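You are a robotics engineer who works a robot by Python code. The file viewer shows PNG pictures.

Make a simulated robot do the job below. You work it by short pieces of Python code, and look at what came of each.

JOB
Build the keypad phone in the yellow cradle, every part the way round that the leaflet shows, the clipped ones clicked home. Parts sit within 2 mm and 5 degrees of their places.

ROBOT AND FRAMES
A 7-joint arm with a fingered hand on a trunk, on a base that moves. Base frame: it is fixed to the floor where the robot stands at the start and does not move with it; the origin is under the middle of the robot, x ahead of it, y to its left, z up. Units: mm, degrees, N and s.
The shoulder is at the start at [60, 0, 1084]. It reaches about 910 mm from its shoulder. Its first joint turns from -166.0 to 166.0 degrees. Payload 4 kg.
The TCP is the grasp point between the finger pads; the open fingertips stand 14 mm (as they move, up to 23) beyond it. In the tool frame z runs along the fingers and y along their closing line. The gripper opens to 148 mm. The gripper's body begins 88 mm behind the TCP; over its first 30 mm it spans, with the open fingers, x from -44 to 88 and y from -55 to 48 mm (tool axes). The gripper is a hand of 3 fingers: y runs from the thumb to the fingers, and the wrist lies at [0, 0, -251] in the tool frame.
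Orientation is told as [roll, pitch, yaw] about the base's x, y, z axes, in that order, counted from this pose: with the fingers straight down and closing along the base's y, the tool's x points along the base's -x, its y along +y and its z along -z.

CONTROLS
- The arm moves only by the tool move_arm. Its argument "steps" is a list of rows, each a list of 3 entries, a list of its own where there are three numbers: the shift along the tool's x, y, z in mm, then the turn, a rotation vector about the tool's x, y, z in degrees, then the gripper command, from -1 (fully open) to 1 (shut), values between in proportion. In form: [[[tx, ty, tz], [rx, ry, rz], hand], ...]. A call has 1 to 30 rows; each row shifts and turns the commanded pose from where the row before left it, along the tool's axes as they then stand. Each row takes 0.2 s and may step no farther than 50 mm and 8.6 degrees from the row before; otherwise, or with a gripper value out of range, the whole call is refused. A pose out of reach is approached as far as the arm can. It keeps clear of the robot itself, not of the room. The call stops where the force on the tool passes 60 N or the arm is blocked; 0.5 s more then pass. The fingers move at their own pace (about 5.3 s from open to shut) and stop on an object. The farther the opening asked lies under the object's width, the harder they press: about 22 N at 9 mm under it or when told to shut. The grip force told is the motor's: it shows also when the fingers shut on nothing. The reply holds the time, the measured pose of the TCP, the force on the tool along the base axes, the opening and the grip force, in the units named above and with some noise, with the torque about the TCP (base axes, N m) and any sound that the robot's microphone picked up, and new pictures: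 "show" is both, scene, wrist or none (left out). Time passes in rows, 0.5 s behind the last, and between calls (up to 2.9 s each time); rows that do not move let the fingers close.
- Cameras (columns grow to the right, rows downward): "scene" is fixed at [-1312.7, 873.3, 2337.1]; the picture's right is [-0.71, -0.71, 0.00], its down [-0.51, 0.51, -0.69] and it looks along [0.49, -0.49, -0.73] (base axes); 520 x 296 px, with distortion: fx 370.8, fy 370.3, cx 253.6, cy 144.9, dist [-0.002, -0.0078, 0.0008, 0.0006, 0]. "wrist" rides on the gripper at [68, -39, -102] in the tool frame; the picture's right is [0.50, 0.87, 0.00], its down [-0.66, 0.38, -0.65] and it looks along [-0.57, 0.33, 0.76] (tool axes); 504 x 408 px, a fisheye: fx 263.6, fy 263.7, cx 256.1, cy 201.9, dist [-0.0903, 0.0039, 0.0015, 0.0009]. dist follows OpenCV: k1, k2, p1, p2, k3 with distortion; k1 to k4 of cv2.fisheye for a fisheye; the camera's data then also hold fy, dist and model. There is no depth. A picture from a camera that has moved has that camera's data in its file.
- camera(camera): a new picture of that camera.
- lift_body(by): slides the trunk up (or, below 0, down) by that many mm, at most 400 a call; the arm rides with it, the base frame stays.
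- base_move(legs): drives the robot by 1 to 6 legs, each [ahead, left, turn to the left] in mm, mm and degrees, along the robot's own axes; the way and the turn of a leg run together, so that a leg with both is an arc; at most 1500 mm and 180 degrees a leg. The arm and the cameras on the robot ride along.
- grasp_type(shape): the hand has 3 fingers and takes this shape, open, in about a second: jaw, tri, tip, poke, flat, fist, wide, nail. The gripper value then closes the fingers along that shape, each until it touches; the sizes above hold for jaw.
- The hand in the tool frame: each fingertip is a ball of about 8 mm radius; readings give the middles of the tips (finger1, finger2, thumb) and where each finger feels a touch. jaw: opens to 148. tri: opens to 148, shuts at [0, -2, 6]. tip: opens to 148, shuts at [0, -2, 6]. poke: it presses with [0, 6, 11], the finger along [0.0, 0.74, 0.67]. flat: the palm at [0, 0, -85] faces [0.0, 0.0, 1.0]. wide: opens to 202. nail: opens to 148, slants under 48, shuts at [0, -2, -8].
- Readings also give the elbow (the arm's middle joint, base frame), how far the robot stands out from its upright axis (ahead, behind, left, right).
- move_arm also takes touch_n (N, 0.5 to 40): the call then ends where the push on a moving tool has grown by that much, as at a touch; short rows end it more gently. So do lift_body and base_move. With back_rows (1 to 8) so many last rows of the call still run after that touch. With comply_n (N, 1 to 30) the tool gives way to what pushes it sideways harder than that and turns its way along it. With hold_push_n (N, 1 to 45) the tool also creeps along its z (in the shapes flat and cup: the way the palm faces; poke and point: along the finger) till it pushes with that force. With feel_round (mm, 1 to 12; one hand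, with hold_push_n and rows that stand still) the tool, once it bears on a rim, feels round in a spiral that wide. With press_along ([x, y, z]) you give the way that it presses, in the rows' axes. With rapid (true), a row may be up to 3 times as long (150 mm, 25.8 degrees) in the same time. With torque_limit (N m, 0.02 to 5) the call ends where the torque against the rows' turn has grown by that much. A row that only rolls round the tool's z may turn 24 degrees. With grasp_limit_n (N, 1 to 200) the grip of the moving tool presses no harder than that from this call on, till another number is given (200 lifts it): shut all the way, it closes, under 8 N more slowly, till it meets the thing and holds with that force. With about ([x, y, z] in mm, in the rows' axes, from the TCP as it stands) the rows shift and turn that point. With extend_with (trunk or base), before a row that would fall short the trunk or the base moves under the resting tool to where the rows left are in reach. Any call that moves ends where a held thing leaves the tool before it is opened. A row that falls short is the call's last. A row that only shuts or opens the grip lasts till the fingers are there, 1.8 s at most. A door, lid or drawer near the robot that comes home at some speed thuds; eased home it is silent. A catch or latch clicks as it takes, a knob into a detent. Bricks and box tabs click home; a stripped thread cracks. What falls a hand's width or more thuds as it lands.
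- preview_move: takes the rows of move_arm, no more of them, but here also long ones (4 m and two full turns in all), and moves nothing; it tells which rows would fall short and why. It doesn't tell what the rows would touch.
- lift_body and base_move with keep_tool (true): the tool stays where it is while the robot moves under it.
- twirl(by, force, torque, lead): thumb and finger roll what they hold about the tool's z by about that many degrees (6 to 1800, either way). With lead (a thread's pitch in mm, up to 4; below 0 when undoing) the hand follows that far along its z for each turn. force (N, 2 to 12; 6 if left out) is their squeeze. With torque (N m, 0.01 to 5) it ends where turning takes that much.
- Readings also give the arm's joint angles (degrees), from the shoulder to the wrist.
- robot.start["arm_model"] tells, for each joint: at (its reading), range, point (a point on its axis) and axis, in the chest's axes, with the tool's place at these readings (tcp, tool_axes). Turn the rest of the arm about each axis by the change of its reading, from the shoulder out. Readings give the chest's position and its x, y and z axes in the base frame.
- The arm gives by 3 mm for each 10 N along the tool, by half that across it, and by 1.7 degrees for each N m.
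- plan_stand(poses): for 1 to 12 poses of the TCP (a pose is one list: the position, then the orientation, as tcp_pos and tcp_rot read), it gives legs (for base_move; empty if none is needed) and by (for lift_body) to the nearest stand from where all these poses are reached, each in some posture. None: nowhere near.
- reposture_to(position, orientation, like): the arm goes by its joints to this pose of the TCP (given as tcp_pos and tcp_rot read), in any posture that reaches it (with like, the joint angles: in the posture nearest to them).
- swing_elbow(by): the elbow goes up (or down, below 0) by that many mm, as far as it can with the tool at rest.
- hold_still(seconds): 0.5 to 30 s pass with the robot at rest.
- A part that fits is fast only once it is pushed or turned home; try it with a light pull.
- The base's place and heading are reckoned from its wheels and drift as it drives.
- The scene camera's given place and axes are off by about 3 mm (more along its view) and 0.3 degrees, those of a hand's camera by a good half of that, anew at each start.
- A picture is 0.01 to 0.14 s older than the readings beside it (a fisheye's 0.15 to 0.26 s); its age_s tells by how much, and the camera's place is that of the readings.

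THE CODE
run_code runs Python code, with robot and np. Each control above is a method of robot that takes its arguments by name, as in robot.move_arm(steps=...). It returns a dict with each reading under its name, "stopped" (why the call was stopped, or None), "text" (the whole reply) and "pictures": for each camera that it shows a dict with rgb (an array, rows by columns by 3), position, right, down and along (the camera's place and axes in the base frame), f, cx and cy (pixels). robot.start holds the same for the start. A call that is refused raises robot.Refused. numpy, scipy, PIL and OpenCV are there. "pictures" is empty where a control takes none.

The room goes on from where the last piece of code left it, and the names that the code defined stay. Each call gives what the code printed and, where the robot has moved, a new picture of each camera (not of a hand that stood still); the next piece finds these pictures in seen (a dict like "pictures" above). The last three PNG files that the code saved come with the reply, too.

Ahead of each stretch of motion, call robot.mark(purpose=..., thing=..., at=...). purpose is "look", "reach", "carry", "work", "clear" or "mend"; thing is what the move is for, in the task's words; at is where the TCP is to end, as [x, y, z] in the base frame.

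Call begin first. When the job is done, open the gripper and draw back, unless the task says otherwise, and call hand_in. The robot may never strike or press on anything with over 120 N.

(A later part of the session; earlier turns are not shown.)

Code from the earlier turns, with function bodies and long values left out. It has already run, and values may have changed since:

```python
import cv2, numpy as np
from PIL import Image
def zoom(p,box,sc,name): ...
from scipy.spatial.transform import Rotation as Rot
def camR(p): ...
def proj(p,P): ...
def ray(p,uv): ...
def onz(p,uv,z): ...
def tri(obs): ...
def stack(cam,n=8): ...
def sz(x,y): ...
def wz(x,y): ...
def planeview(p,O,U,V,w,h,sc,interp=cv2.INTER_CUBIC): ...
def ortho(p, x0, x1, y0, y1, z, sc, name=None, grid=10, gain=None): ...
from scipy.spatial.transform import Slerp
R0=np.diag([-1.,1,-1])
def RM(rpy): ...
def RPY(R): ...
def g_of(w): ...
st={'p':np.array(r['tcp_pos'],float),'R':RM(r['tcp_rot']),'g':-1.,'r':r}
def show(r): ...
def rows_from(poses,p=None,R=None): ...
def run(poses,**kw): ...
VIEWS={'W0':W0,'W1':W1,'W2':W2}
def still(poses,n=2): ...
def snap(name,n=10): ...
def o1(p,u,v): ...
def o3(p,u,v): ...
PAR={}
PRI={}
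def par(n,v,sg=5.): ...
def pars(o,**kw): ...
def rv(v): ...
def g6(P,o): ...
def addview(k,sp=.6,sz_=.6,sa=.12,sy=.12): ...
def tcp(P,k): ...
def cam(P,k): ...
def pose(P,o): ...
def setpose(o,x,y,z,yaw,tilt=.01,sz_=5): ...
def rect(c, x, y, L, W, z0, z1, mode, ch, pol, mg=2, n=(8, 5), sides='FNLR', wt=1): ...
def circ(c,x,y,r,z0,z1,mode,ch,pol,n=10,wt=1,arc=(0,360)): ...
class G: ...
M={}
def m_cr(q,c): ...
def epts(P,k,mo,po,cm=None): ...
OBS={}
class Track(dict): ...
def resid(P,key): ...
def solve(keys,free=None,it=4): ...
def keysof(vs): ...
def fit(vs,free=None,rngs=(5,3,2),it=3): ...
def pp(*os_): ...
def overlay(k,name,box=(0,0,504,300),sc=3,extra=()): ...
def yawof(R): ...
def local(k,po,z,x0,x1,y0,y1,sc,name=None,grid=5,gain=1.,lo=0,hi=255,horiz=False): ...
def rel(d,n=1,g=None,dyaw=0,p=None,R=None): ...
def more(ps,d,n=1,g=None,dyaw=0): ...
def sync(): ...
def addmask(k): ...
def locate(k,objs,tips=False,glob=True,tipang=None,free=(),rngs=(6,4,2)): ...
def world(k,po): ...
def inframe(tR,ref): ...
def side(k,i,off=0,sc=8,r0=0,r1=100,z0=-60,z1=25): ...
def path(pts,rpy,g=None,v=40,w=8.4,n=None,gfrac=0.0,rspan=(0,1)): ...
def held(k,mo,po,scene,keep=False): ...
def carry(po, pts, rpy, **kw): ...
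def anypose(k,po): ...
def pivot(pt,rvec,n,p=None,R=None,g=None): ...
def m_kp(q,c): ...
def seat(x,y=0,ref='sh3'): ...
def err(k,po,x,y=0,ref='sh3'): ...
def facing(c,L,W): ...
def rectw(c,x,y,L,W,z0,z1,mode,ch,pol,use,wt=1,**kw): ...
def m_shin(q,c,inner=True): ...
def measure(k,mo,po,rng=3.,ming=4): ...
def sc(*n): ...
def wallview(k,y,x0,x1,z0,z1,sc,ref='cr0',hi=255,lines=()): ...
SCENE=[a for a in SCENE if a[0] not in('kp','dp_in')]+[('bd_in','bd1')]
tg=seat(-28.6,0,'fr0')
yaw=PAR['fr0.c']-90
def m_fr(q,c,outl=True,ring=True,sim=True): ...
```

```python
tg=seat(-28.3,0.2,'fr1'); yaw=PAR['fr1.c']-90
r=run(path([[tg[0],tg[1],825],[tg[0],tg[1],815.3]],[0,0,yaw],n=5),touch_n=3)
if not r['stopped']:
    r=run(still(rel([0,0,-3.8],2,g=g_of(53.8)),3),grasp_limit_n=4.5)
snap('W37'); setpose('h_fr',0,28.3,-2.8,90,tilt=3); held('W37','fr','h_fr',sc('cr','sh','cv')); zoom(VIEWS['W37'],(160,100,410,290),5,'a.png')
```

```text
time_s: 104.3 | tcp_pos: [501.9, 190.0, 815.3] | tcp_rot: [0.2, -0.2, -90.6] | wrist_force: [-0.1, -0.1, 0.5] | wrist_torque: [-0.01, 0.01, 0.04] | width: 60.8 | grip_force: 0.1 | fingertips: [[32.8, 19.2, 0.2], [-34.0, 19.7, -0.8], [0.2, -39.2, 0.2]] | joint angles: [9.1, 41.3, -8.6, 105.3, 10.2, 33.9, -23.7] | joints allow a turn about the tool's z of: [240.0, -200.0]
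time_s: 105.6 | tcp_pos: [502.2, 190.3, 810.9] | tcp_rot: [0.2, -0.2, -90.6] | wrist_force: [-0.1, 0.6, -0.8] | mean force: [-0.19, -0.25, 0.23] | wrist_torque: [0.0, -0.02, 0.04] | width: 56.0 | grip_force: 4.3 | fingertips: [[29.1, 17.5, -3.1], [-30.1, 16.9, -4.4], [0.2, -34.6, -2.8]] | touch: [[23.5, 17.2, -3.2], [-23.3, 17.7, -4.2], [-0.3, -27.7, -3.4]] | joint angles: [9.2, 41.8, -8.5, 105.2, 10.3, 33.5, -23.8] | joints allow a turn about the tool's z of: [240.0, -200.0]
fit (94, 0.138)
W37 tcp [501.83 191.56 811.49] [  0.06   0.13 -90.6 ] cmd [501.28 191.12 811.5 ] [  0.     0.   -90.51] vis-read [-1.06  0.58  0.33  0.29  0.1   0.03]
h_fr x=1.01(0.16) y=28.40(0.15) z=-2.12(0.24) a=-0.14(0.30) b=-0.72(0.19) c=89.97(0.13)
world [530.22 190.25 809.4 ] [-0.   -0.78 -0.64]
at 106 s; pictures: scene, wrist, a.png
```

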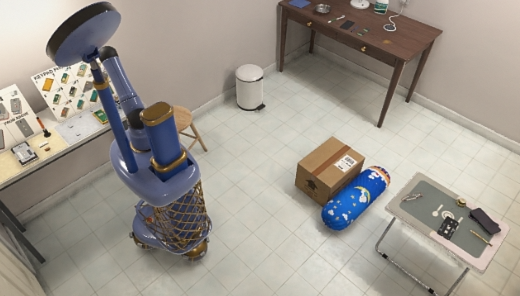

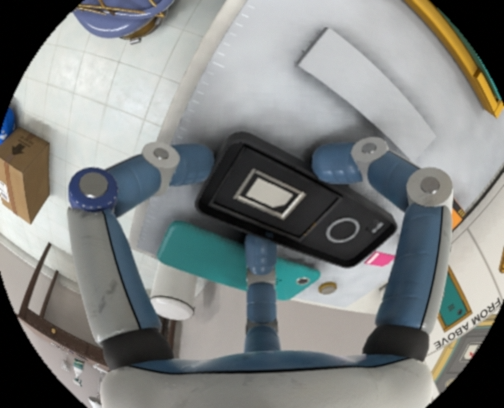

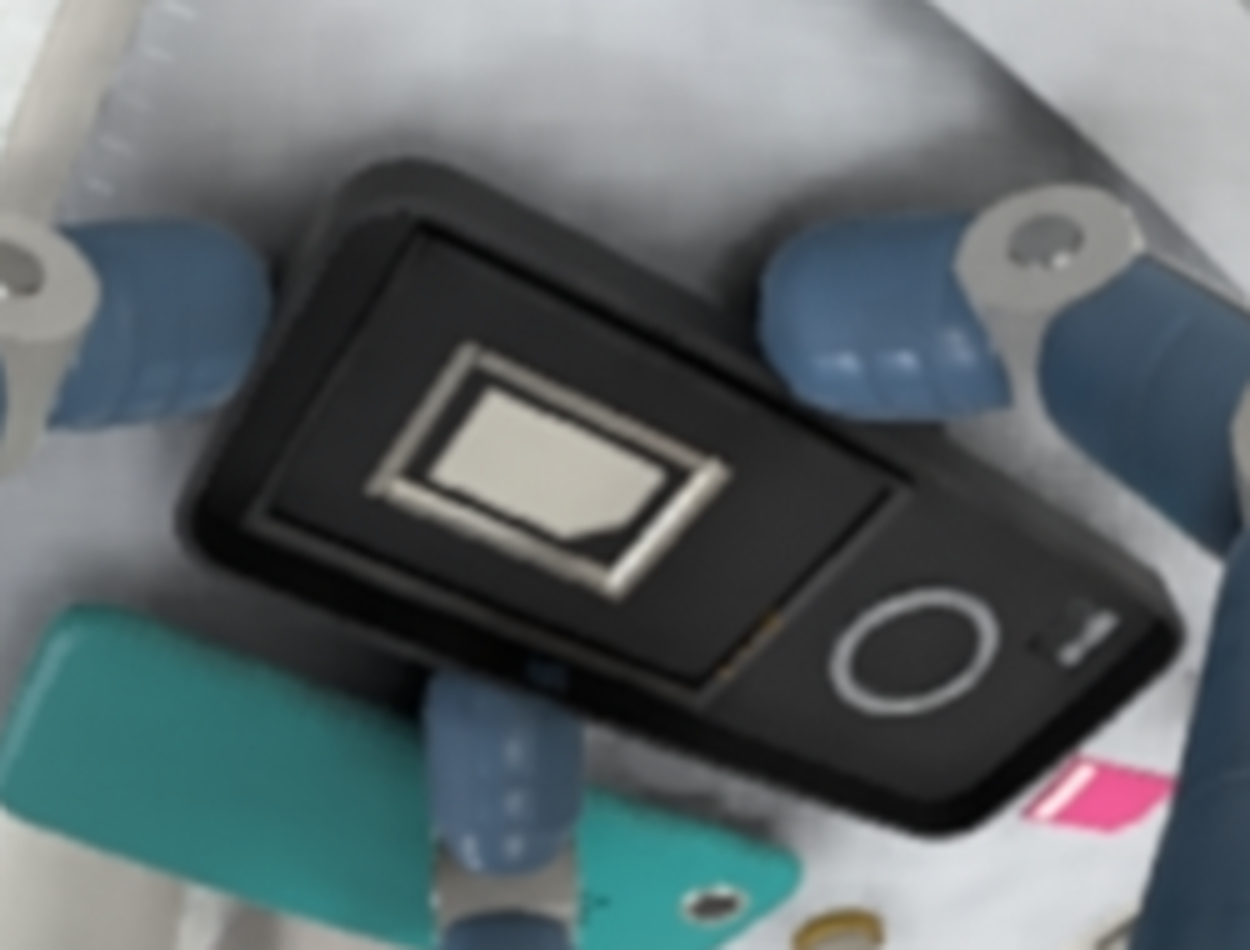

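```python
SCENE=[a for a in SCENE if a[0] not in('fr','bt')]
tg=seat(0,0,'sh4'); yaw=PAR['sh4.c']-PAR['h_fr.c']
robot.mark(purpose="carry",thing="middle frame",at=[float(tg[0])-28.4,float(tg[1])+1,822])
r=run(still(carry('h_fr',[[530.2,190.3,845],[tg[0],tg[1],848],[tg[0],tg[1],828.5]],[0,0,yaw],v=18),3))
snap('W38')
if not r['stopped']:
    setpose('sh5',528.7,344.8,812.9,-.35,tilt=.1,sz_=.2); PRI['sh5.x']=(528.8,.4); PRI['sh5.y']=(344.8,.4); PRI['sh5.c']=(-.35,.3)
    locate('W38',sc('cr','cv')+[('sh_rim','sh5'),('fr','h_fr')])
    pp('h_fr','fr','sh4','sh5','cr0'); d,dy=err('W38','h_fr',0,0,'sh5'); overlay('W38','a.png',(150,70,410,290),5)
```

```text
time_s: 108.7 | tcp_pos: [499.4, 344.0, 827.9] | tcp_rot: [0.2, -0.3, -90.0] | wrist_force: [-0.8, 0.7, 0.0] | mean force: [0.28, 0.04, -0.24] | wrist_torque: [0.01, 0.02, 0.02] | width: 56.2 | grip_force: 5.0 | fingertips: [[29.1, 17.5, -3.1], [-30.3, 16.7, -2.3], [0.0, -33.8, -2.9]] | touch: [[23.8, 17.0, -2.8], [-24.0, 17.5, -2.5], [1.4, -28.0, -3.3]] | joint angles: [-11.0, 37.5, -9.0, 109.9, 9.6, 33.1, -4.3] | joints allow a turn about the tool's z of: [220.0, -230.0]
fit (89, 0.14)
fit (4342, 0.095)
W38 tcp [499.47 345.22 828.34] [  0.15  -0.28 -90.24] cmd [499.87 345.95 830.62] [  0.     0.   -90.25] vis-read [-0.41  0.86  0.46 -0.02  0.03 -0.12]
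h_fr x=0.86(0.29) y=28.44(0.26) z=-2.71(0.44) a=0.77(0.33) b=1.38(0.23) c=90.10(0.20)
fr L=111.16(0.19) W=47.40(0.17) H=7.65(0.21) rx=26.09(0.09) ro=10.22(0.04) ri=8.01(0.05) rz=3.42(0.14) hx=-24.10(0.08) hL=29.78(0.10) hW=19.87(0.09) hz=2.42(0.15) wL=20.13(0.17) wW=11.90(0.11) fz=1.70(0.16)
sh4 x=528.23(0.20) y=344.80(0.20) z=812.67(0.33) a=-0.67(0.13) b=0.18(0.08) c=-0.23(0.09)
sh5 x=528.70(-1.00) y=344.80(-1.00) z=812.90(-1.00) a=0.00(-1.00) b=0.00(-1.00) c=-0.35(-1.00)
cr0 x=529.03(0.19) y=344.40(0.19) z=802.48(0.34) a=-0.00(0.01) b=-0.01(0.01) c=-0.28(0.07)
to go [0.79 0.58] dyaw -0.21 height over shell bottom 12.80 tilt [0.49 1.23]
at 109 s; pictures: scene, wrist, a.png
```

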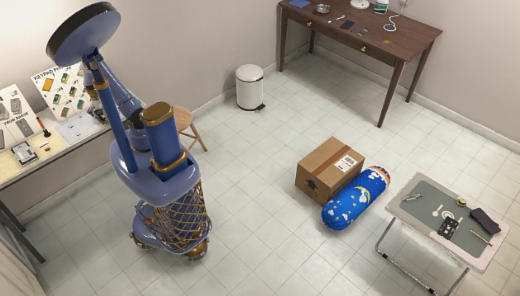

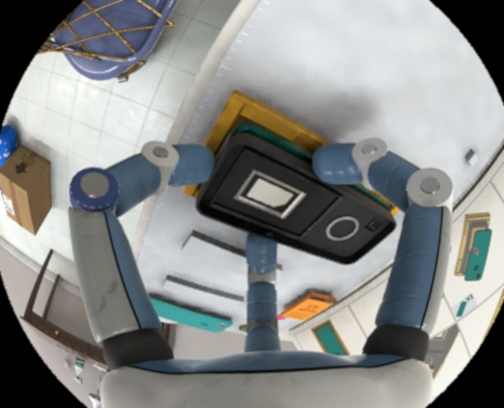

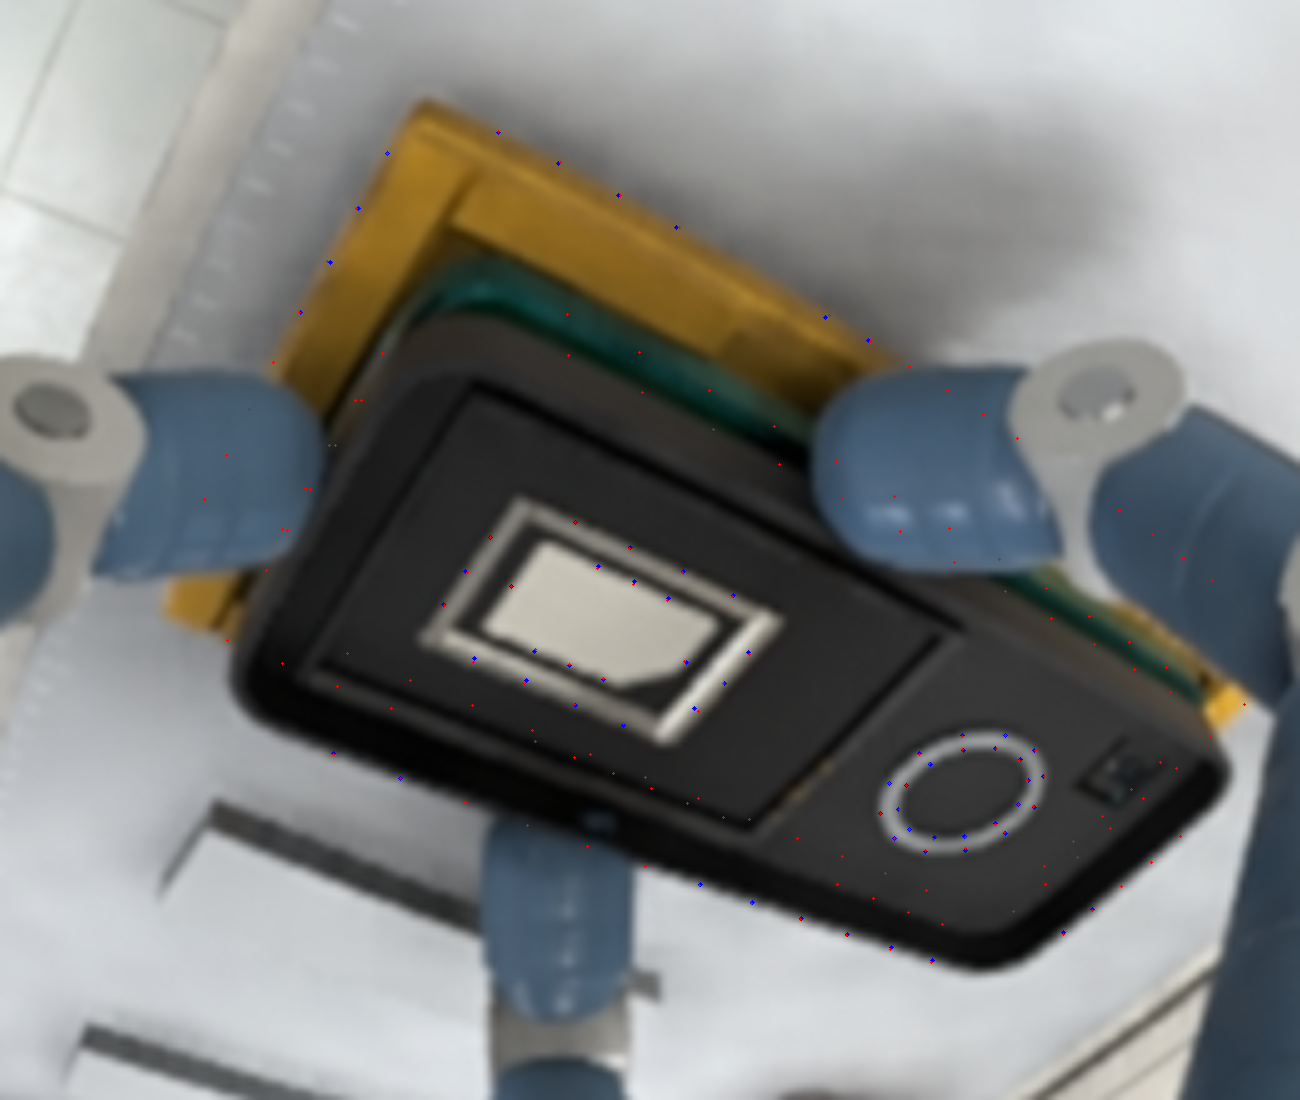

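```python
def aim(po,pos,yaw,n=2,tilt=(0,0),g=None):
    # rows that bring the held part to this place, level
    th,Rh=pose(PAR,po); RR=Rot.from_euler('xyz',[tilt[0],tilt[1],yaw],degrees=True).as_matrix()@Rh.T; Q=RR@R0; q=np.array(pos,float)-RR@th
    sl=Slerp([0,1],Rot.from_matrix([st['R'],Q]))
    return [(st['p']+(q-st['p'])*(i+1)/n,sl((i+1)/n).as_matrix(),st['g'] if g is None else g) for i in range(n)]
ps=aim('h_fr',[528.6,344.6,823.8],-0.3); ps=more(ps,[0,0,-7],8)
r=run(ps,touch_n=3)
snap('W39'); held('W39','fr','h_fr',sc('cr','cv')); d,dy=err('W39','h_fr',0,0,'sh5'); zoom(VIEWS['W39'],(160,70,420,290),5,'a.png')
```

```text
time_s: 110.7 | tcp_pos: [501.5, 344.8, 823.4] | tcp_rot: [1.5, -0.9, -90.6] | wrist_force: [-0.4, 0.3, 0.2] | wrist_torque: [0.03, 0.07, -0.01] | width: 56.2 | grip_force: 4.8 | fingertips: [[30.3, 18.6, -3.3], [-30.3, 17.6, -3.6], [0.0, -33.8, -2.9]] | touch: [[24.2, 17.5, -3.5], [-24.3, 17.4, -3.0], [1.8, -28.8, 0.3]] | joint angles: [-12.1, 37.6, -9.5, 110.9, 9.4, 30.8, -3.1] | joints allow a turn about the tool's z of: [220.0, -230.0] | stopped in row 7: the force on the tool changed by as much as was asked; the commanded pose now lies on the row's line, as far along as the tool got
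fit (92, 0.11)
W39 tcp [500.84 345.88 824.34] [  1.44  -0.86 -90.78] cmd [501.5 344.8 823.4] [  1.5  -0.9 -90.6] vis-read [-0.94  0.33  0.16  0.05  0.   -0.15]
h_fr x=0.66(0.19) y=28.53(0.17) z=-2.65(0.27) a=0.91(0.28) b=2.20(0.20) c=89.99(0.16)
world [529.41 344.8  822.42] [ 0.04  0.76 -0.79]
to go [-0.71  0.  ] dyaw 0.44 height over shell bottom 9.52 tilt [0.04 0.76]
at 111 s; pictures: scene, wrist, a.png
```

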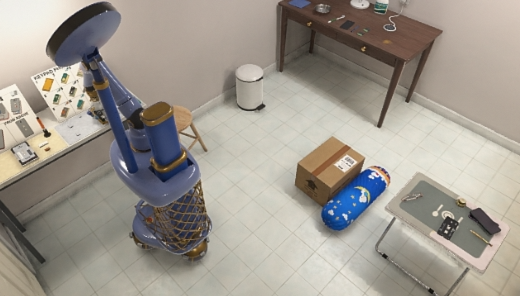

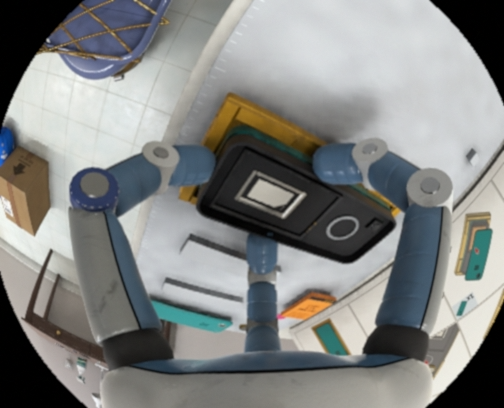

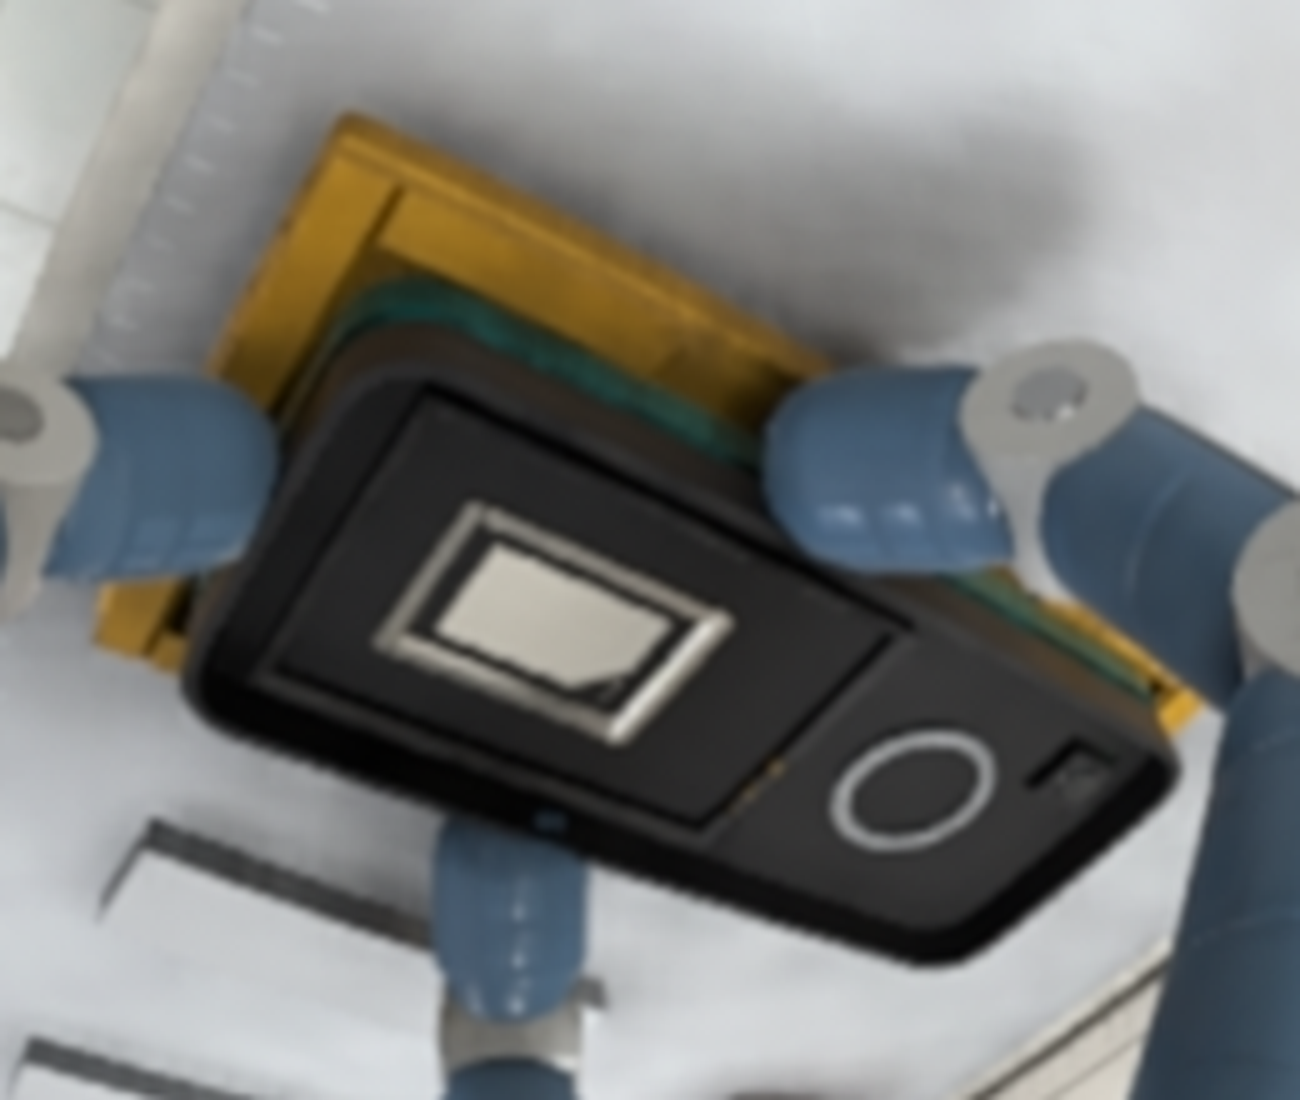

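```python
ps=aim('h_fr',[528.2,344.7,822.6],-0.3,n=1,tilt=(0,0.76))
ps+=pivot([467,345,818],[0,2.0,0],3,ps[-1][0]+[0,0,-.4],ps[-1][1])
r=run(still(ps,1),touch_n=6)
snap('W40'); held('W40','fr','h_fr',sc('cr','cv')); d,dy=err('W40','h_fr',0,0,'sh5'); zoom(VIEWS['W40'],(160,70,420,290),5,'a.png')
```

```text
time_s: 111.8 | tcp_pos: [499.7, 345.2, 824.0] | tcp_rot: [-0.3, -0.9, -90.1] | wrist_force: [0.0, 0.0, 0.5] | wrist_torque: [0.0, -0.01, -0.01] | width: 56.2 | grip_force: 4.2 | fingertips: [[30.9, 17.6, -3.2], [-30.3, 17.6, -3.6], [0.0, -33.8, -2.9]] | touch: [[23.9, 18.1, -3.0], [-23.5, 18.5, -2.6], [1.1, -26.8, -3.4]] | joint angles: [-11.8, 38.4, -9.4, 109.3, 9.1, 33.3, -3.5] | joints allow a turn about the tool's z of: [220.0, -230.0]
fit (90, 0.112)
W40 tcp [499.99 345.72 824.02] [ -0.28  -0.87 -90.19] cmd [499.81 345.54 822.98] [ -0.56  -0.92 -90.26] vis-read [-0.24  0.88 -0.08  0.06 -0.02 -0.07]
h_fr x=0.27(0.20) y=28.80(0.17) z=-2.37(0.28) a=0.09(0.29) b=1.70(0.21) c=90.54(0.17)
world [528.77 345.32 821.52] [-0.78  1.99  0.31]
to go [-0.07 -0.52] dyaw -0.66 height over shell bottom 8.62 tilt [-0.78  1.99]
at 112 s; pictures: scene, wrist, a.png
```

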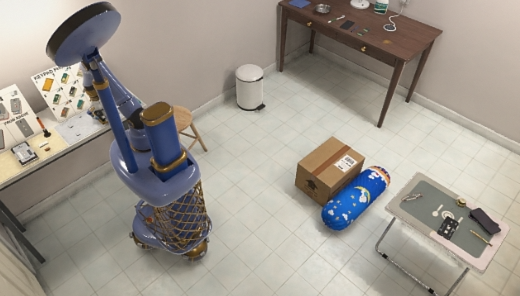

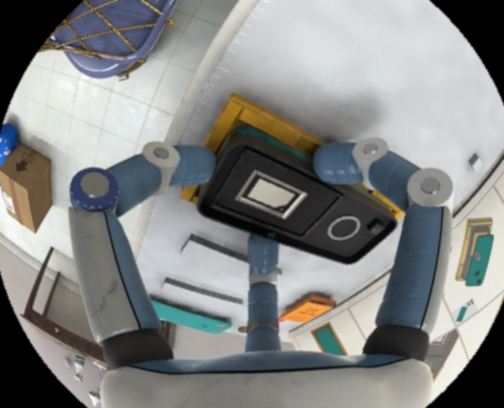

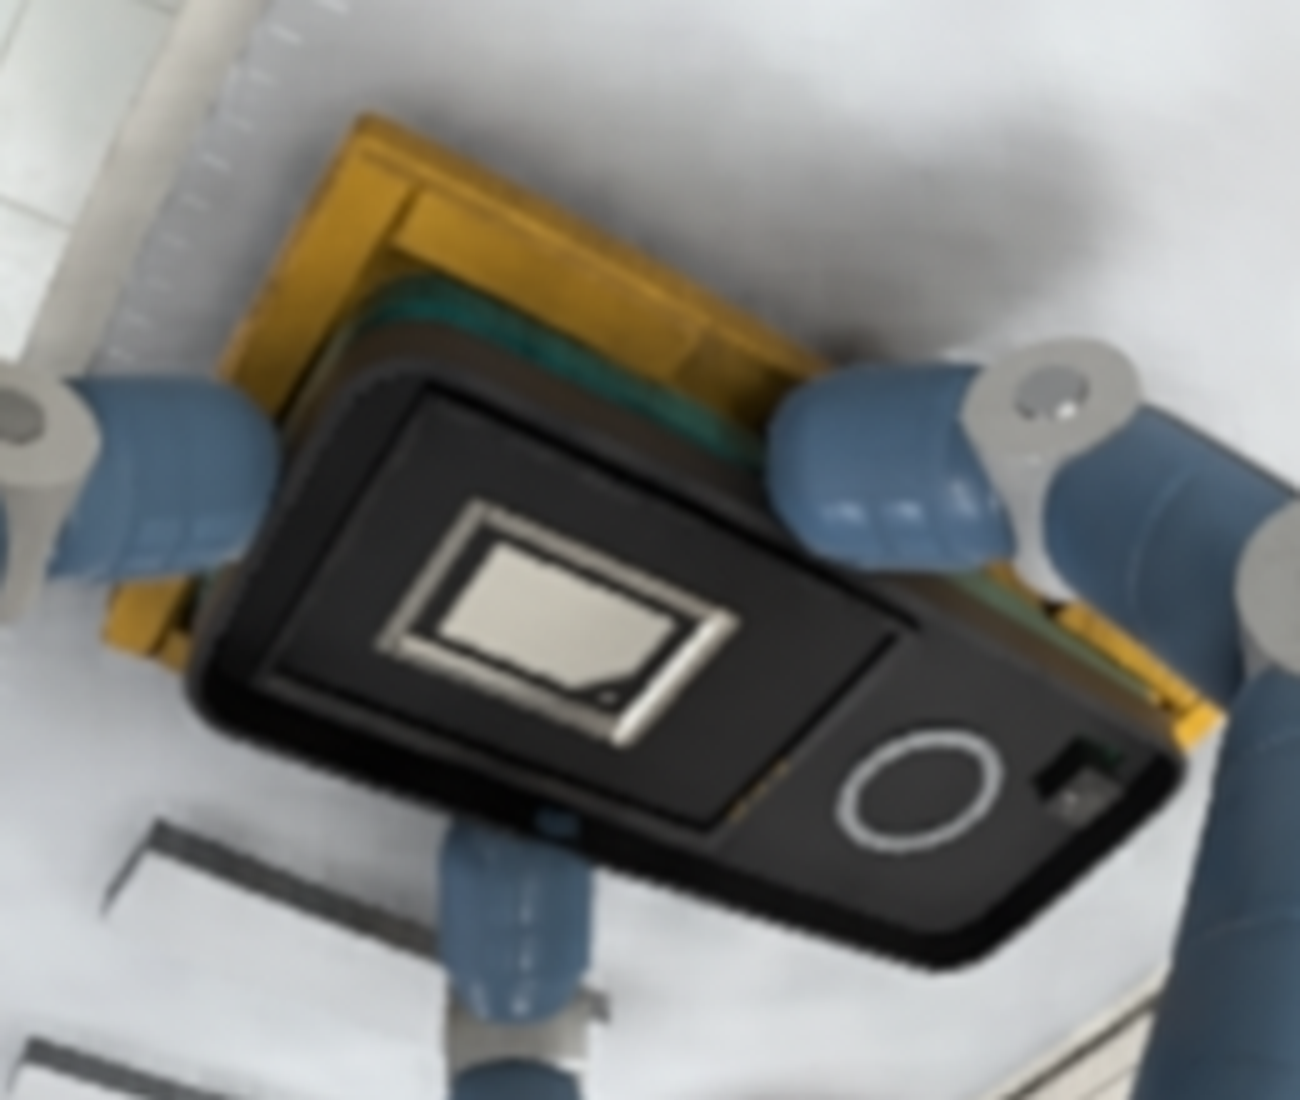

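```python
ps=aim('h_fr',[528.4,344.8,821.4],-0.2,n=1,tilt=(-0.5,2.0))
r=run(ps)
robot.mark(purpose="clear",thing="middle frame",at=[500,345.5,841])
ps=rel([0,0,1.2],1,g=g_of(61)); ps=more(ps,[0,0,3],1); ps=more(ps,[0,0,13],3)
r=run(still(ps,2))
snap('W41'); setpose('fr2',528.6,344.8,819.6,-0.3,tilt=3)
M['fr_on']=lambda q,c: m_fr(q,c,outl=False)
locate('W41',sc('cr','cv')+[('fr_on','fr2')],free={'fr2'},rngs=(5,3,2)); pp('fr2','cr0','sh4'); overlay('W41','a.png',(160,70,420,290),5,extra=[('sh_rim','sh5')])
```

```text
time_s: 112.3 | tcp_pos: [499.5, 343.2, 822.2] | tcp_rot: [-0.5, -0.5, -90.5] | wrist_force: [-0.5, 1.0, 3.1] | wrist_torque: [0.03, 0.01, 0.05] | width: 56.2 | grip_force: 4.9 | fingertips: [[30.9, 17.6, -3.2], [-30.4, 18.3, -3.7], [0.0, -33.8, -2.9]] | touch: [[24.9, 17.9, -3.4], [-23.2, 18.1, -3.8], [0.8, -29.9, 0.9]] | joint angles: [-11.4, 38.5, -9.2, 109.1, 9.5, 33.7, -3.6] | joints allow a turn about the tool's z of: [220.0, -230.0]
time_s: 113.7 | tcp_pos: [500.3, 344.5, 839.2] | tcp_rot: [-0.5, -0.5, -90.6] | wrist_force: [0.2, -0.1, 0.1] | mean force: [-0.33, -0.47, 0.27] | wrist_torque: [0.0, 0.0, 0.0] | width: 61.1 | grip_force: 0.0 | fingertips: [[32.6, 19.4, -1.4], [-33.6, 18.9, -0.3], [0.2, -38.1, 0.3]] | joint angles: [-11.8, 36.4, -9.7, 109.1, 9.0, 35.8, -3.1] | joints allow a turn about the tool's z of: [220.0, -230.0]
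fit (99, 0.084)
fit (4440, 0.094)
W41 tcp [499.22 345.41 839.16] [ -0.58  -0.53 -90.7 ] cmd [499.62 345.45 841.11] [ -0.29  -0.59 -90.72] vis-read [-0.69  0.86 -0.27  0.05  0.02 -0.06]
fr2 x=528.31(0.29) y=344.39(0.32) z=820.89(0.62) a=0.24(0.38) b=0.05(0.27) c=-0.21(0.20)
cr0 x=529.04(0.19) y=344.36(0.19) z=802.44(0.33) a=-0.00(0.01) b=-0.01(0.01) c=-0.27(0.07)
sh4 x=528.25(0.20) y=344.75(0.19) z=812.66(0.32) a=-0.66(0.13) b=0.17(0.08) c=-0.22(0.08)
at 114 s; pictures: scene, wrist, a.png
```

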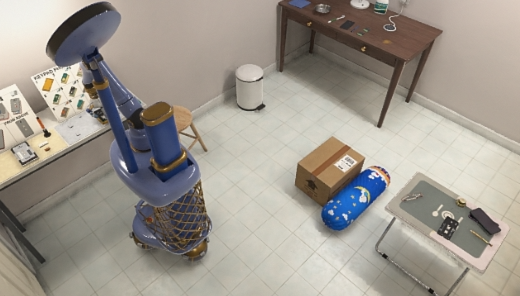

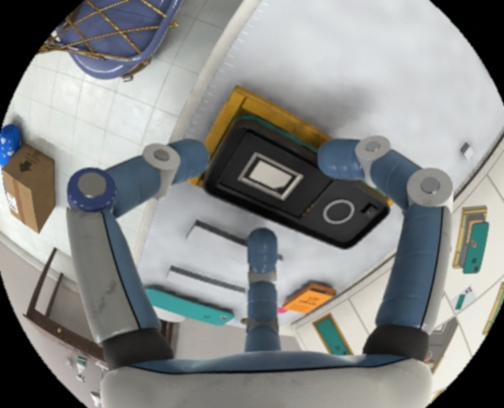

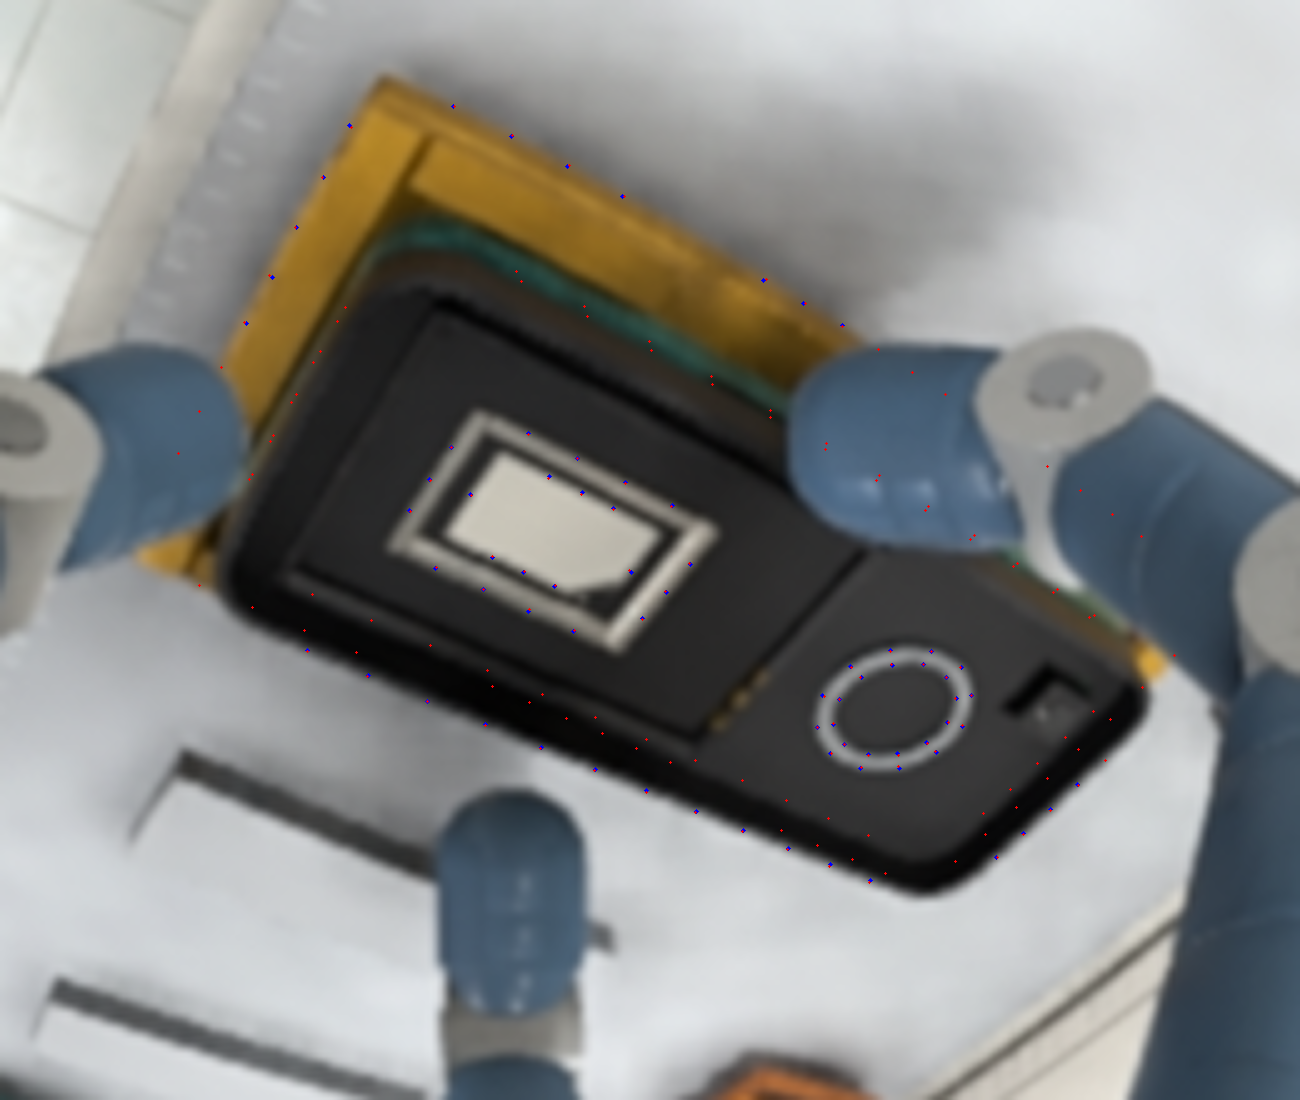

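```python
robot.mark(purpose="work",thing="middle frame",at=[521,344.6,821])
r=run(still(path([[517,344.8,841],[521,344.8,833]],[0,0,-90.4],g=g_of(8),n=9),1),grasp_limit_n=200)
ps=rel([0,0,-7],2); ps=more(ps,[0,0,-18],12)
r=run(ps,touch_n=25)
```

```text
time_s: 115.9 | tcp_pos: [521.5, 343.2, 831.7] | tcp_rot: [-0.4, -0.3, -90.0] | wrist_force: [0.6, 0.9, 0.4] | wrist_torque: [-0.01, 0.01, -0.03] | width: 8.3 | grip_force: 0.0 | fingertips: [[10.3, 6.1, -9.4], [-9.3, 6.1, -8.0], [0.4, -12.0, -8.2]] | joint angles: [-10.5, 39.6, -9.0, 104.4, 9.2, 37.1, -4.1] | joints allow a turn about the tool's z of: [220.0, -220.0]
time_s: 119.0 | tcp_pos: [522.5, 343.1, 824.0] | tcp_rot: [0.6, 0.0, -90.0] | wrist_force: [-1.2, 0.2, 6.7] | wrist_torque: [-0.08, -0.1, 0.0] | width: 6.3 | grip_force: 0.1 | fingertips: [[9.7, 7.0, -6.7], [-9.7, 5.8, -6.7], [0.4, -12.0, -8.2]] | touch: [[23.9, 11.9, -3.0], [-22.4, 12.4, -2.5], -] | joint angles: [-10.3, 40.2, -8.6, 105.0, 9.5, 34.8, -4.3] | joints allow a turn about the tool's z of: [220.0, -220.0] | heard: snap | stopped in row 13: the force on the tool changed by as much as was asked; the commanded pose now lies on the row's line, as far along as the tool got
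at 119 s; pictures: scene, wrist
```

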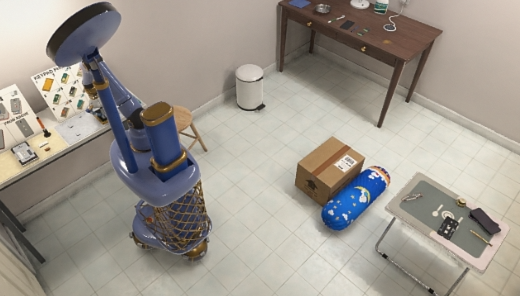

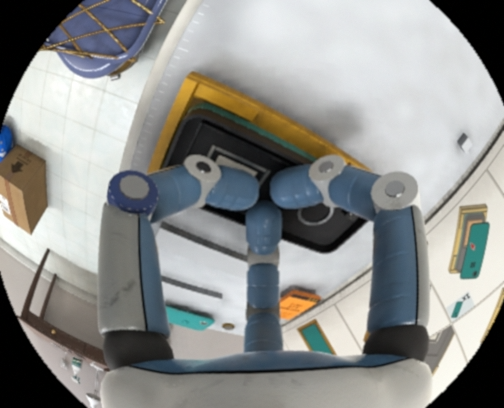

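```python
robot.mark(purpose="reach",thing="speaker",at=[607,126,803])
r=run(still(path([[522,344,838],[524,338,843]],[0,0,-90.3],g=g_of(28),v=8,gfrac=0.4),3))
snap('W42'); setpose('fr3',528.4,344.6,819.4,-0.3,tilt=3)
locate('W42',sc('cr','cv')+[('fr_on','fr3')],free={'fr3'},rngs=(5,3,2)); pp('fr3','fr2','cr0','sh4'); overlay('W42','a.png',(130,50,390,270),5)
Image.fromarray(np.hstack([ortho(cam(PAR,k),585,655,105,200,804,7,grid=10) for k in('W2','W36')])).save('b.png')
```

```text
time_s: 120.3 | tcp_pos: [523.4, 338.1, 841.8] | tcp_rot: [-0.6, -0.2, -90.5] | wrist_force: [0.1, 0.0, -0.2] | mean force: [0.05, 0.11, 0.31] | wrist_torque: [-0.02, 0.0, 0.0] | width: 27.3 | grip_force: 0.1 | fingertips: [[19.5, 10.4, -7.5], [-19.3, 11.8, -8.4], [0.2, -22.3, -8.2]] | joint angles: [-10.1, 38.9, -9.2, 103.4, 8.9, 39.2, -3.9] | joints allow a turn about the tool's z of: [220.0, -220.0]
fit (74, 0.09)
fit (4513, 0.095)
W42 tcp [523.5  339.47 841.61] [ -0.69  -0.2  -90.63] cmd [524. 338. 843.] [  0.    0.  -90.3] vis-read [-0.31  0.43 -0.01  0.03 -0.04 -0.05]
fr3 x=527.98(0.22) y=346.05(0.27) z=823.17(0.59) a=3.24(0.52) b=1.92(0.30) c=-0.99(0.23)
fr2 x=528.24(0.28) y=344.34(0.32) z=820.92(0.62) a=0.36(0.37) b=0.03(0.27) c=-0.20(0.20)
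cr0 x=529.05(0.19) y=344.34(0.19) z=802.36(0.33) a=-0.00(0.01) b=-0.01(0.01) c=-0.26(0.07)
sh4 x=528.26(0.19) y=344.74(0.19) z=812.66(0.32) a=-0.65(0.13) b=0.18(0.08) c=-0.23(0.08)
at 120 s; pictures: scene, wrist, a.png, b.png
```

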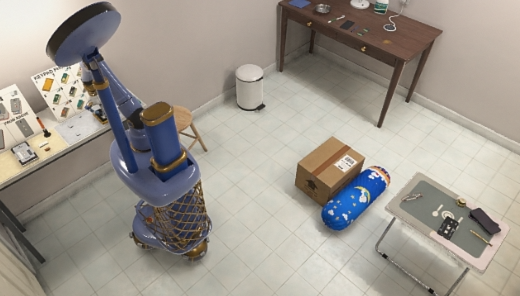

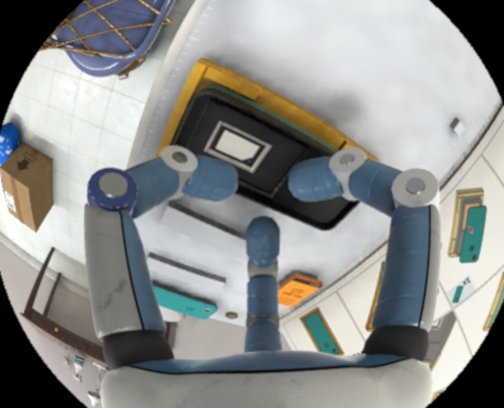

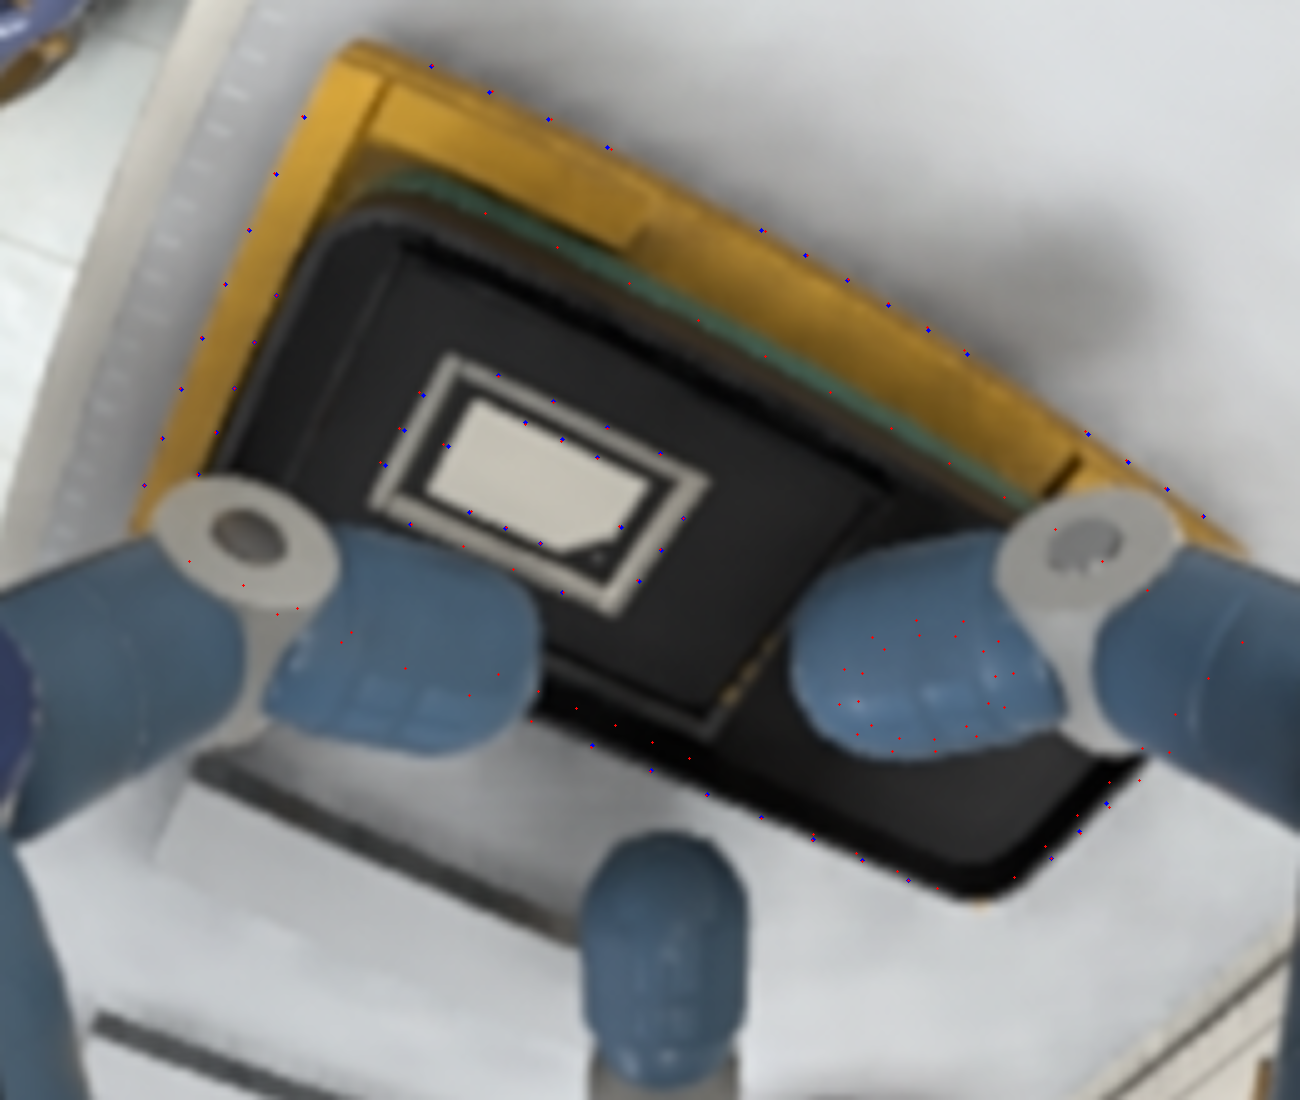

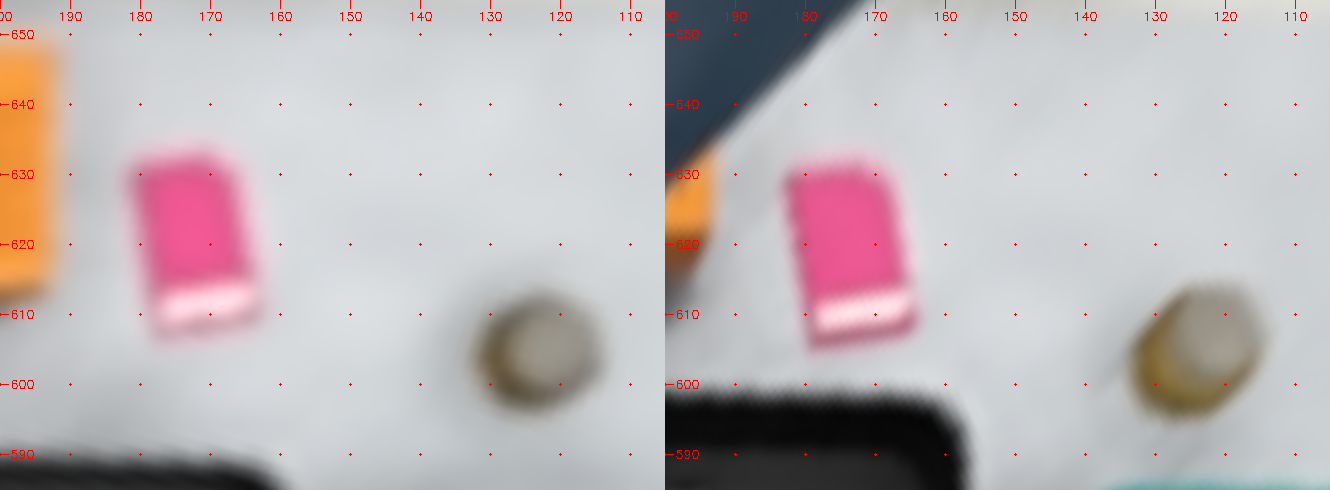

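```python
def m_fron(q,c,ring=True,sim=True):
    f=facing(c,q.L,q.W); b=''.join(a for a in'FNLR' if a not in f and (q.L/2-c[0]*(1 if a=='F' else -1) if a in'FN' else q.W/2-c[1]*(1 if a=='L' else -1))>0.55*c[2])
    return rectw(c,0,0,q.L,q.W,0,q.H,'sil','L',1,b,mg=10,n=(12,5))+m_fr(q,c,False,ring,sim)[4:]+rectw(c,0,0,q.L,q.W,0,q.H,'sil','GR',1,''.join(a for a in f if (abs(c[0])-q.L/2 if a in'FN' else abs(c[1])-q.W/2)>.25*c[2]),wt=.5,mg=10,n=(12,5))
M['fr_on']=m_fron
setpose('fr3',528.4,344.6,819.4,-0.3,tilt=3)
fit(['W42'],free={'fr3','W42'},rngs=(3,2)); fit(list(OBS),rngs=(2,)); pp('fr3','fr2','W42'); overlay('W42','a.png',(130,50,390,270),5)
st['t'],st['Rt']=tcp(PAR,'W42'); sync()
```

```text
fit (78, 0.069)
fit (4522, 0.094)
fr3 x=529.08(0.24) y=344.37(0.31) z=820.08(0.65) a=0.67(0.62) b=0.44(0.34) c=-0.20(0.24)
fr2 x=528.32(0.28) y=344.30(0.31) z=820.73(0.61) a=0.36(0.37) b=0.04(0.25) c=-0.23(0.19)
W42 x=-0.31(0.19) y=0.42(0.17) z=0.04(0.42) a=0.05(0.10) b=-0.05(0.11) c=-0.06(0.06)
at 120 s; pictures: a.png
```

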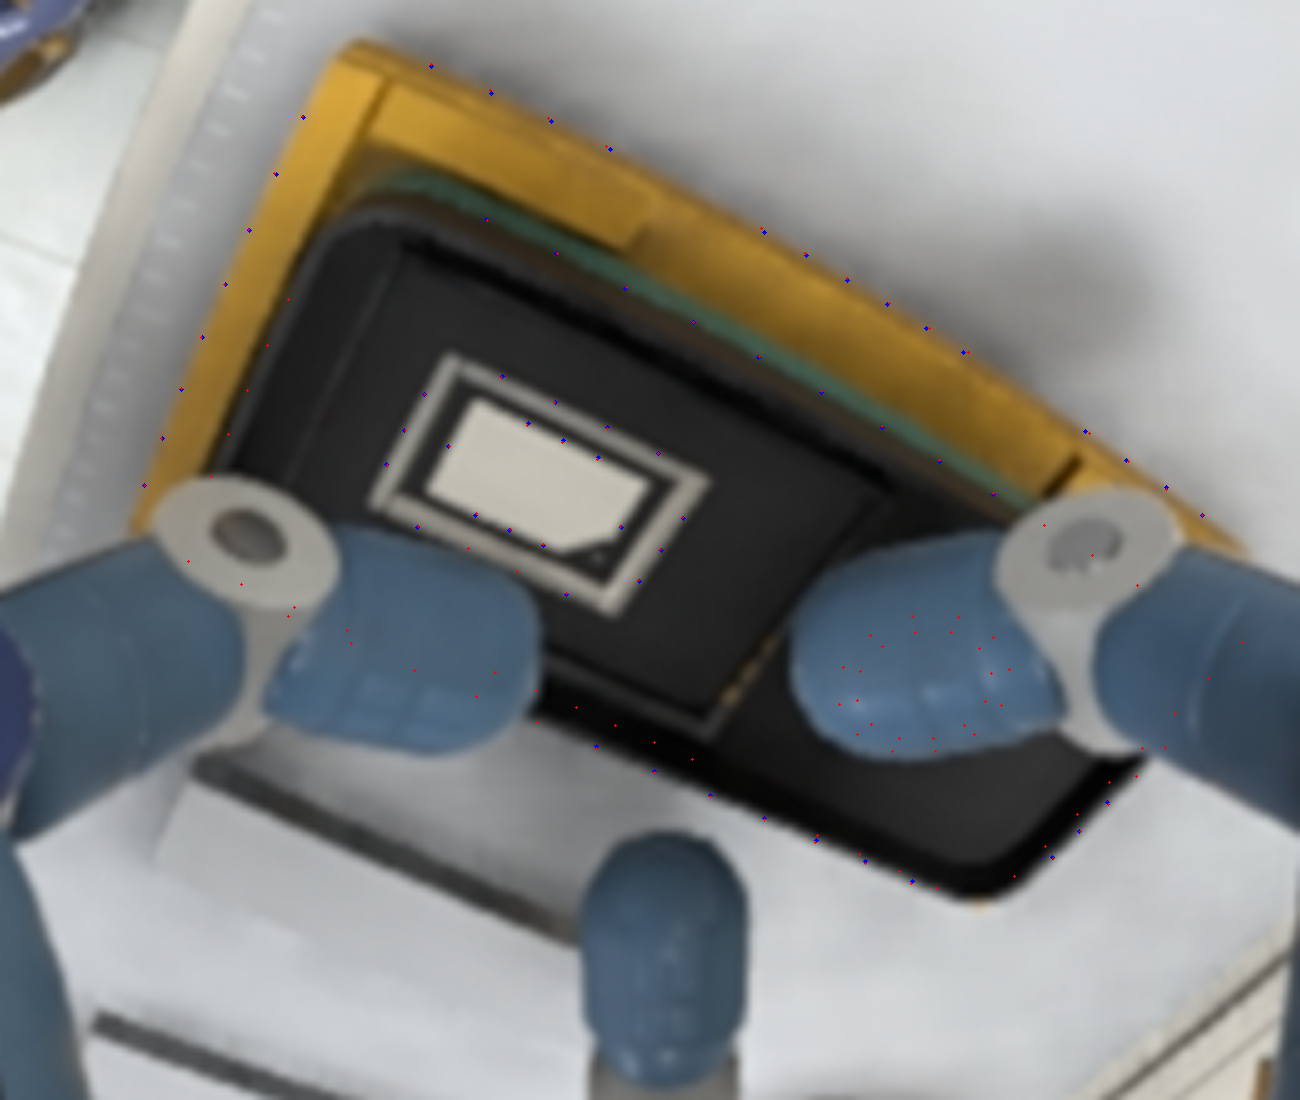

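```python
SCENE=[a for a in SCENE if a[0] in('cr','cv')]+[('fr_on','fr3')]
pars('sp',r=(7.5,.5),H=(3.5,1)); setpose('sp0',603,125.5,803,0,sz_=.5); PRI['sp0.c']=(0,.001)
M['sp']=lambda q,c: circ(c,0,0,q.r,0,q.H,'sil','B',1,n=16)
pars('sm',L=(25,.4),W=(15,.3),t=(.9,.3),bx=(-8.5,1),bL=(3.5,.7)); setpose('sm0',619,173,803,10,sz_=.5)
def m_sm(q,c):
    return rect(c,0,0,q.L,q.W,0,q.t,'sil','RG',-1,mg=4.5,n=(5,2),sides='FLR')+rect(c,q.bx,0,q.bL,q.W,0,q.t,'top','G',-1,mg=2.5,n=(1,3),sides='FN',wt=1 if np.linalg.norm(c)<190 else 0)
M['sm']=m_sm
for k in('W2','W28','W36'): OBS[k]+=[('sp','sp0'),('sm','sm0')]
fit(['W2','W28','W36'],free={'sp','sp0','sm','sm0'},rngs=(3,2)); pp('sp','sp0','sm','sm0')
s0=pose(PAR,'sp0')[0]
r=run(still(path([[545,290,852],[s0[0],s0[1],852],[s0[0]+.5,s0[1],819]],[0,0,-30],g=g_of(23),v=32),3))
snap('W43'); locate('W43',[('cv','cv0'),('sp','sp0'),('sm','sm0')]); pp('sp','sp0','sm','sm0','cv','cv0'); overlay('W43','a.png',(100,0,430,300),4)
```

```text
fit (79, 0.224)
sp r=7.83(0.10) H=3.64(0.21)
sp0 x=604.54(0.19) y=123.66(0.22) z=802.32(0.20) a=-0.00(0.01) b=-0.00(0.01) c=0.00(0.00)
sm L=25.00(0.40) W=14.69(0.22) t=0.47(0.19) bx=-8.50(1.00) bL=3.50(0.70)
sm0 x=620.70(0.36) y=171.69(0.20) z=802.27(0.22) a=0.00(0.01) b=0.00(0.01) c=10.16(1.09)
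time_s: 122.8 | tcp_pos: [606.4, 122.8, 818.4] | tcp_rot: [0.0, -0.1, -30.1] | wrist_force: [0.6, -0.6, 0.3] | mean force: [0.25, -0.45, -0.17] | wrist_torque: [0.05, 0.0, 0.01] | width: 22.4 | grip_force: 0.1 | fingertips: [[16.2, 9.7, -7.6], [-17.0, 9.9, -8.3], [0.9, -19.9, -8.5]] | joint angles: [22.7, 56.6, 5.9, 71.3, -6.2, 52.3, -75.9] | joints allow a turn about the tool's z of: [280.0, -120.0]
fit (35, 0.218)
fit (4635, 0.095)
W43 tcp [605.03 123.22 818.1 ] [ -0.01  -0.12 -30.11] cmd [605.04 123.66 819.  ] [  0.   0. -30.] vis-read [-0.47 -0.11 -0.25  0.03 -0.09  0.  ]
sp r=7.94(0.06) H=3.48(0.17)
sp0 x=604.13(0.36) y=124.06(0.35) z=803.00(0.28) a=-0.00(0.01) b=-0.00(0.01) c=0.00(0.00)
sm L=25.00(0.40) W=14.75(0.21) t=0.56(0.20) bx=-8.50(1.00) bL=3.50(0.70)
sm0 x=620.29(0.48) y=171.91(0.36) z=802.64(0.31) a=0.00(0.01) b=0.00(0.01) c=10.96(1.01)
cv L=111.22(0.20) W=47.29(0.19) H=0.77(0.14)
cv0 x=522.81(0.32) y=124.66(0.35) z=809.83(0.26) a=-0.00(0.01) b=0.00(0.01) c=-0.97(0.14)
at 123 s; pictures: scene, wrist, a.png
```

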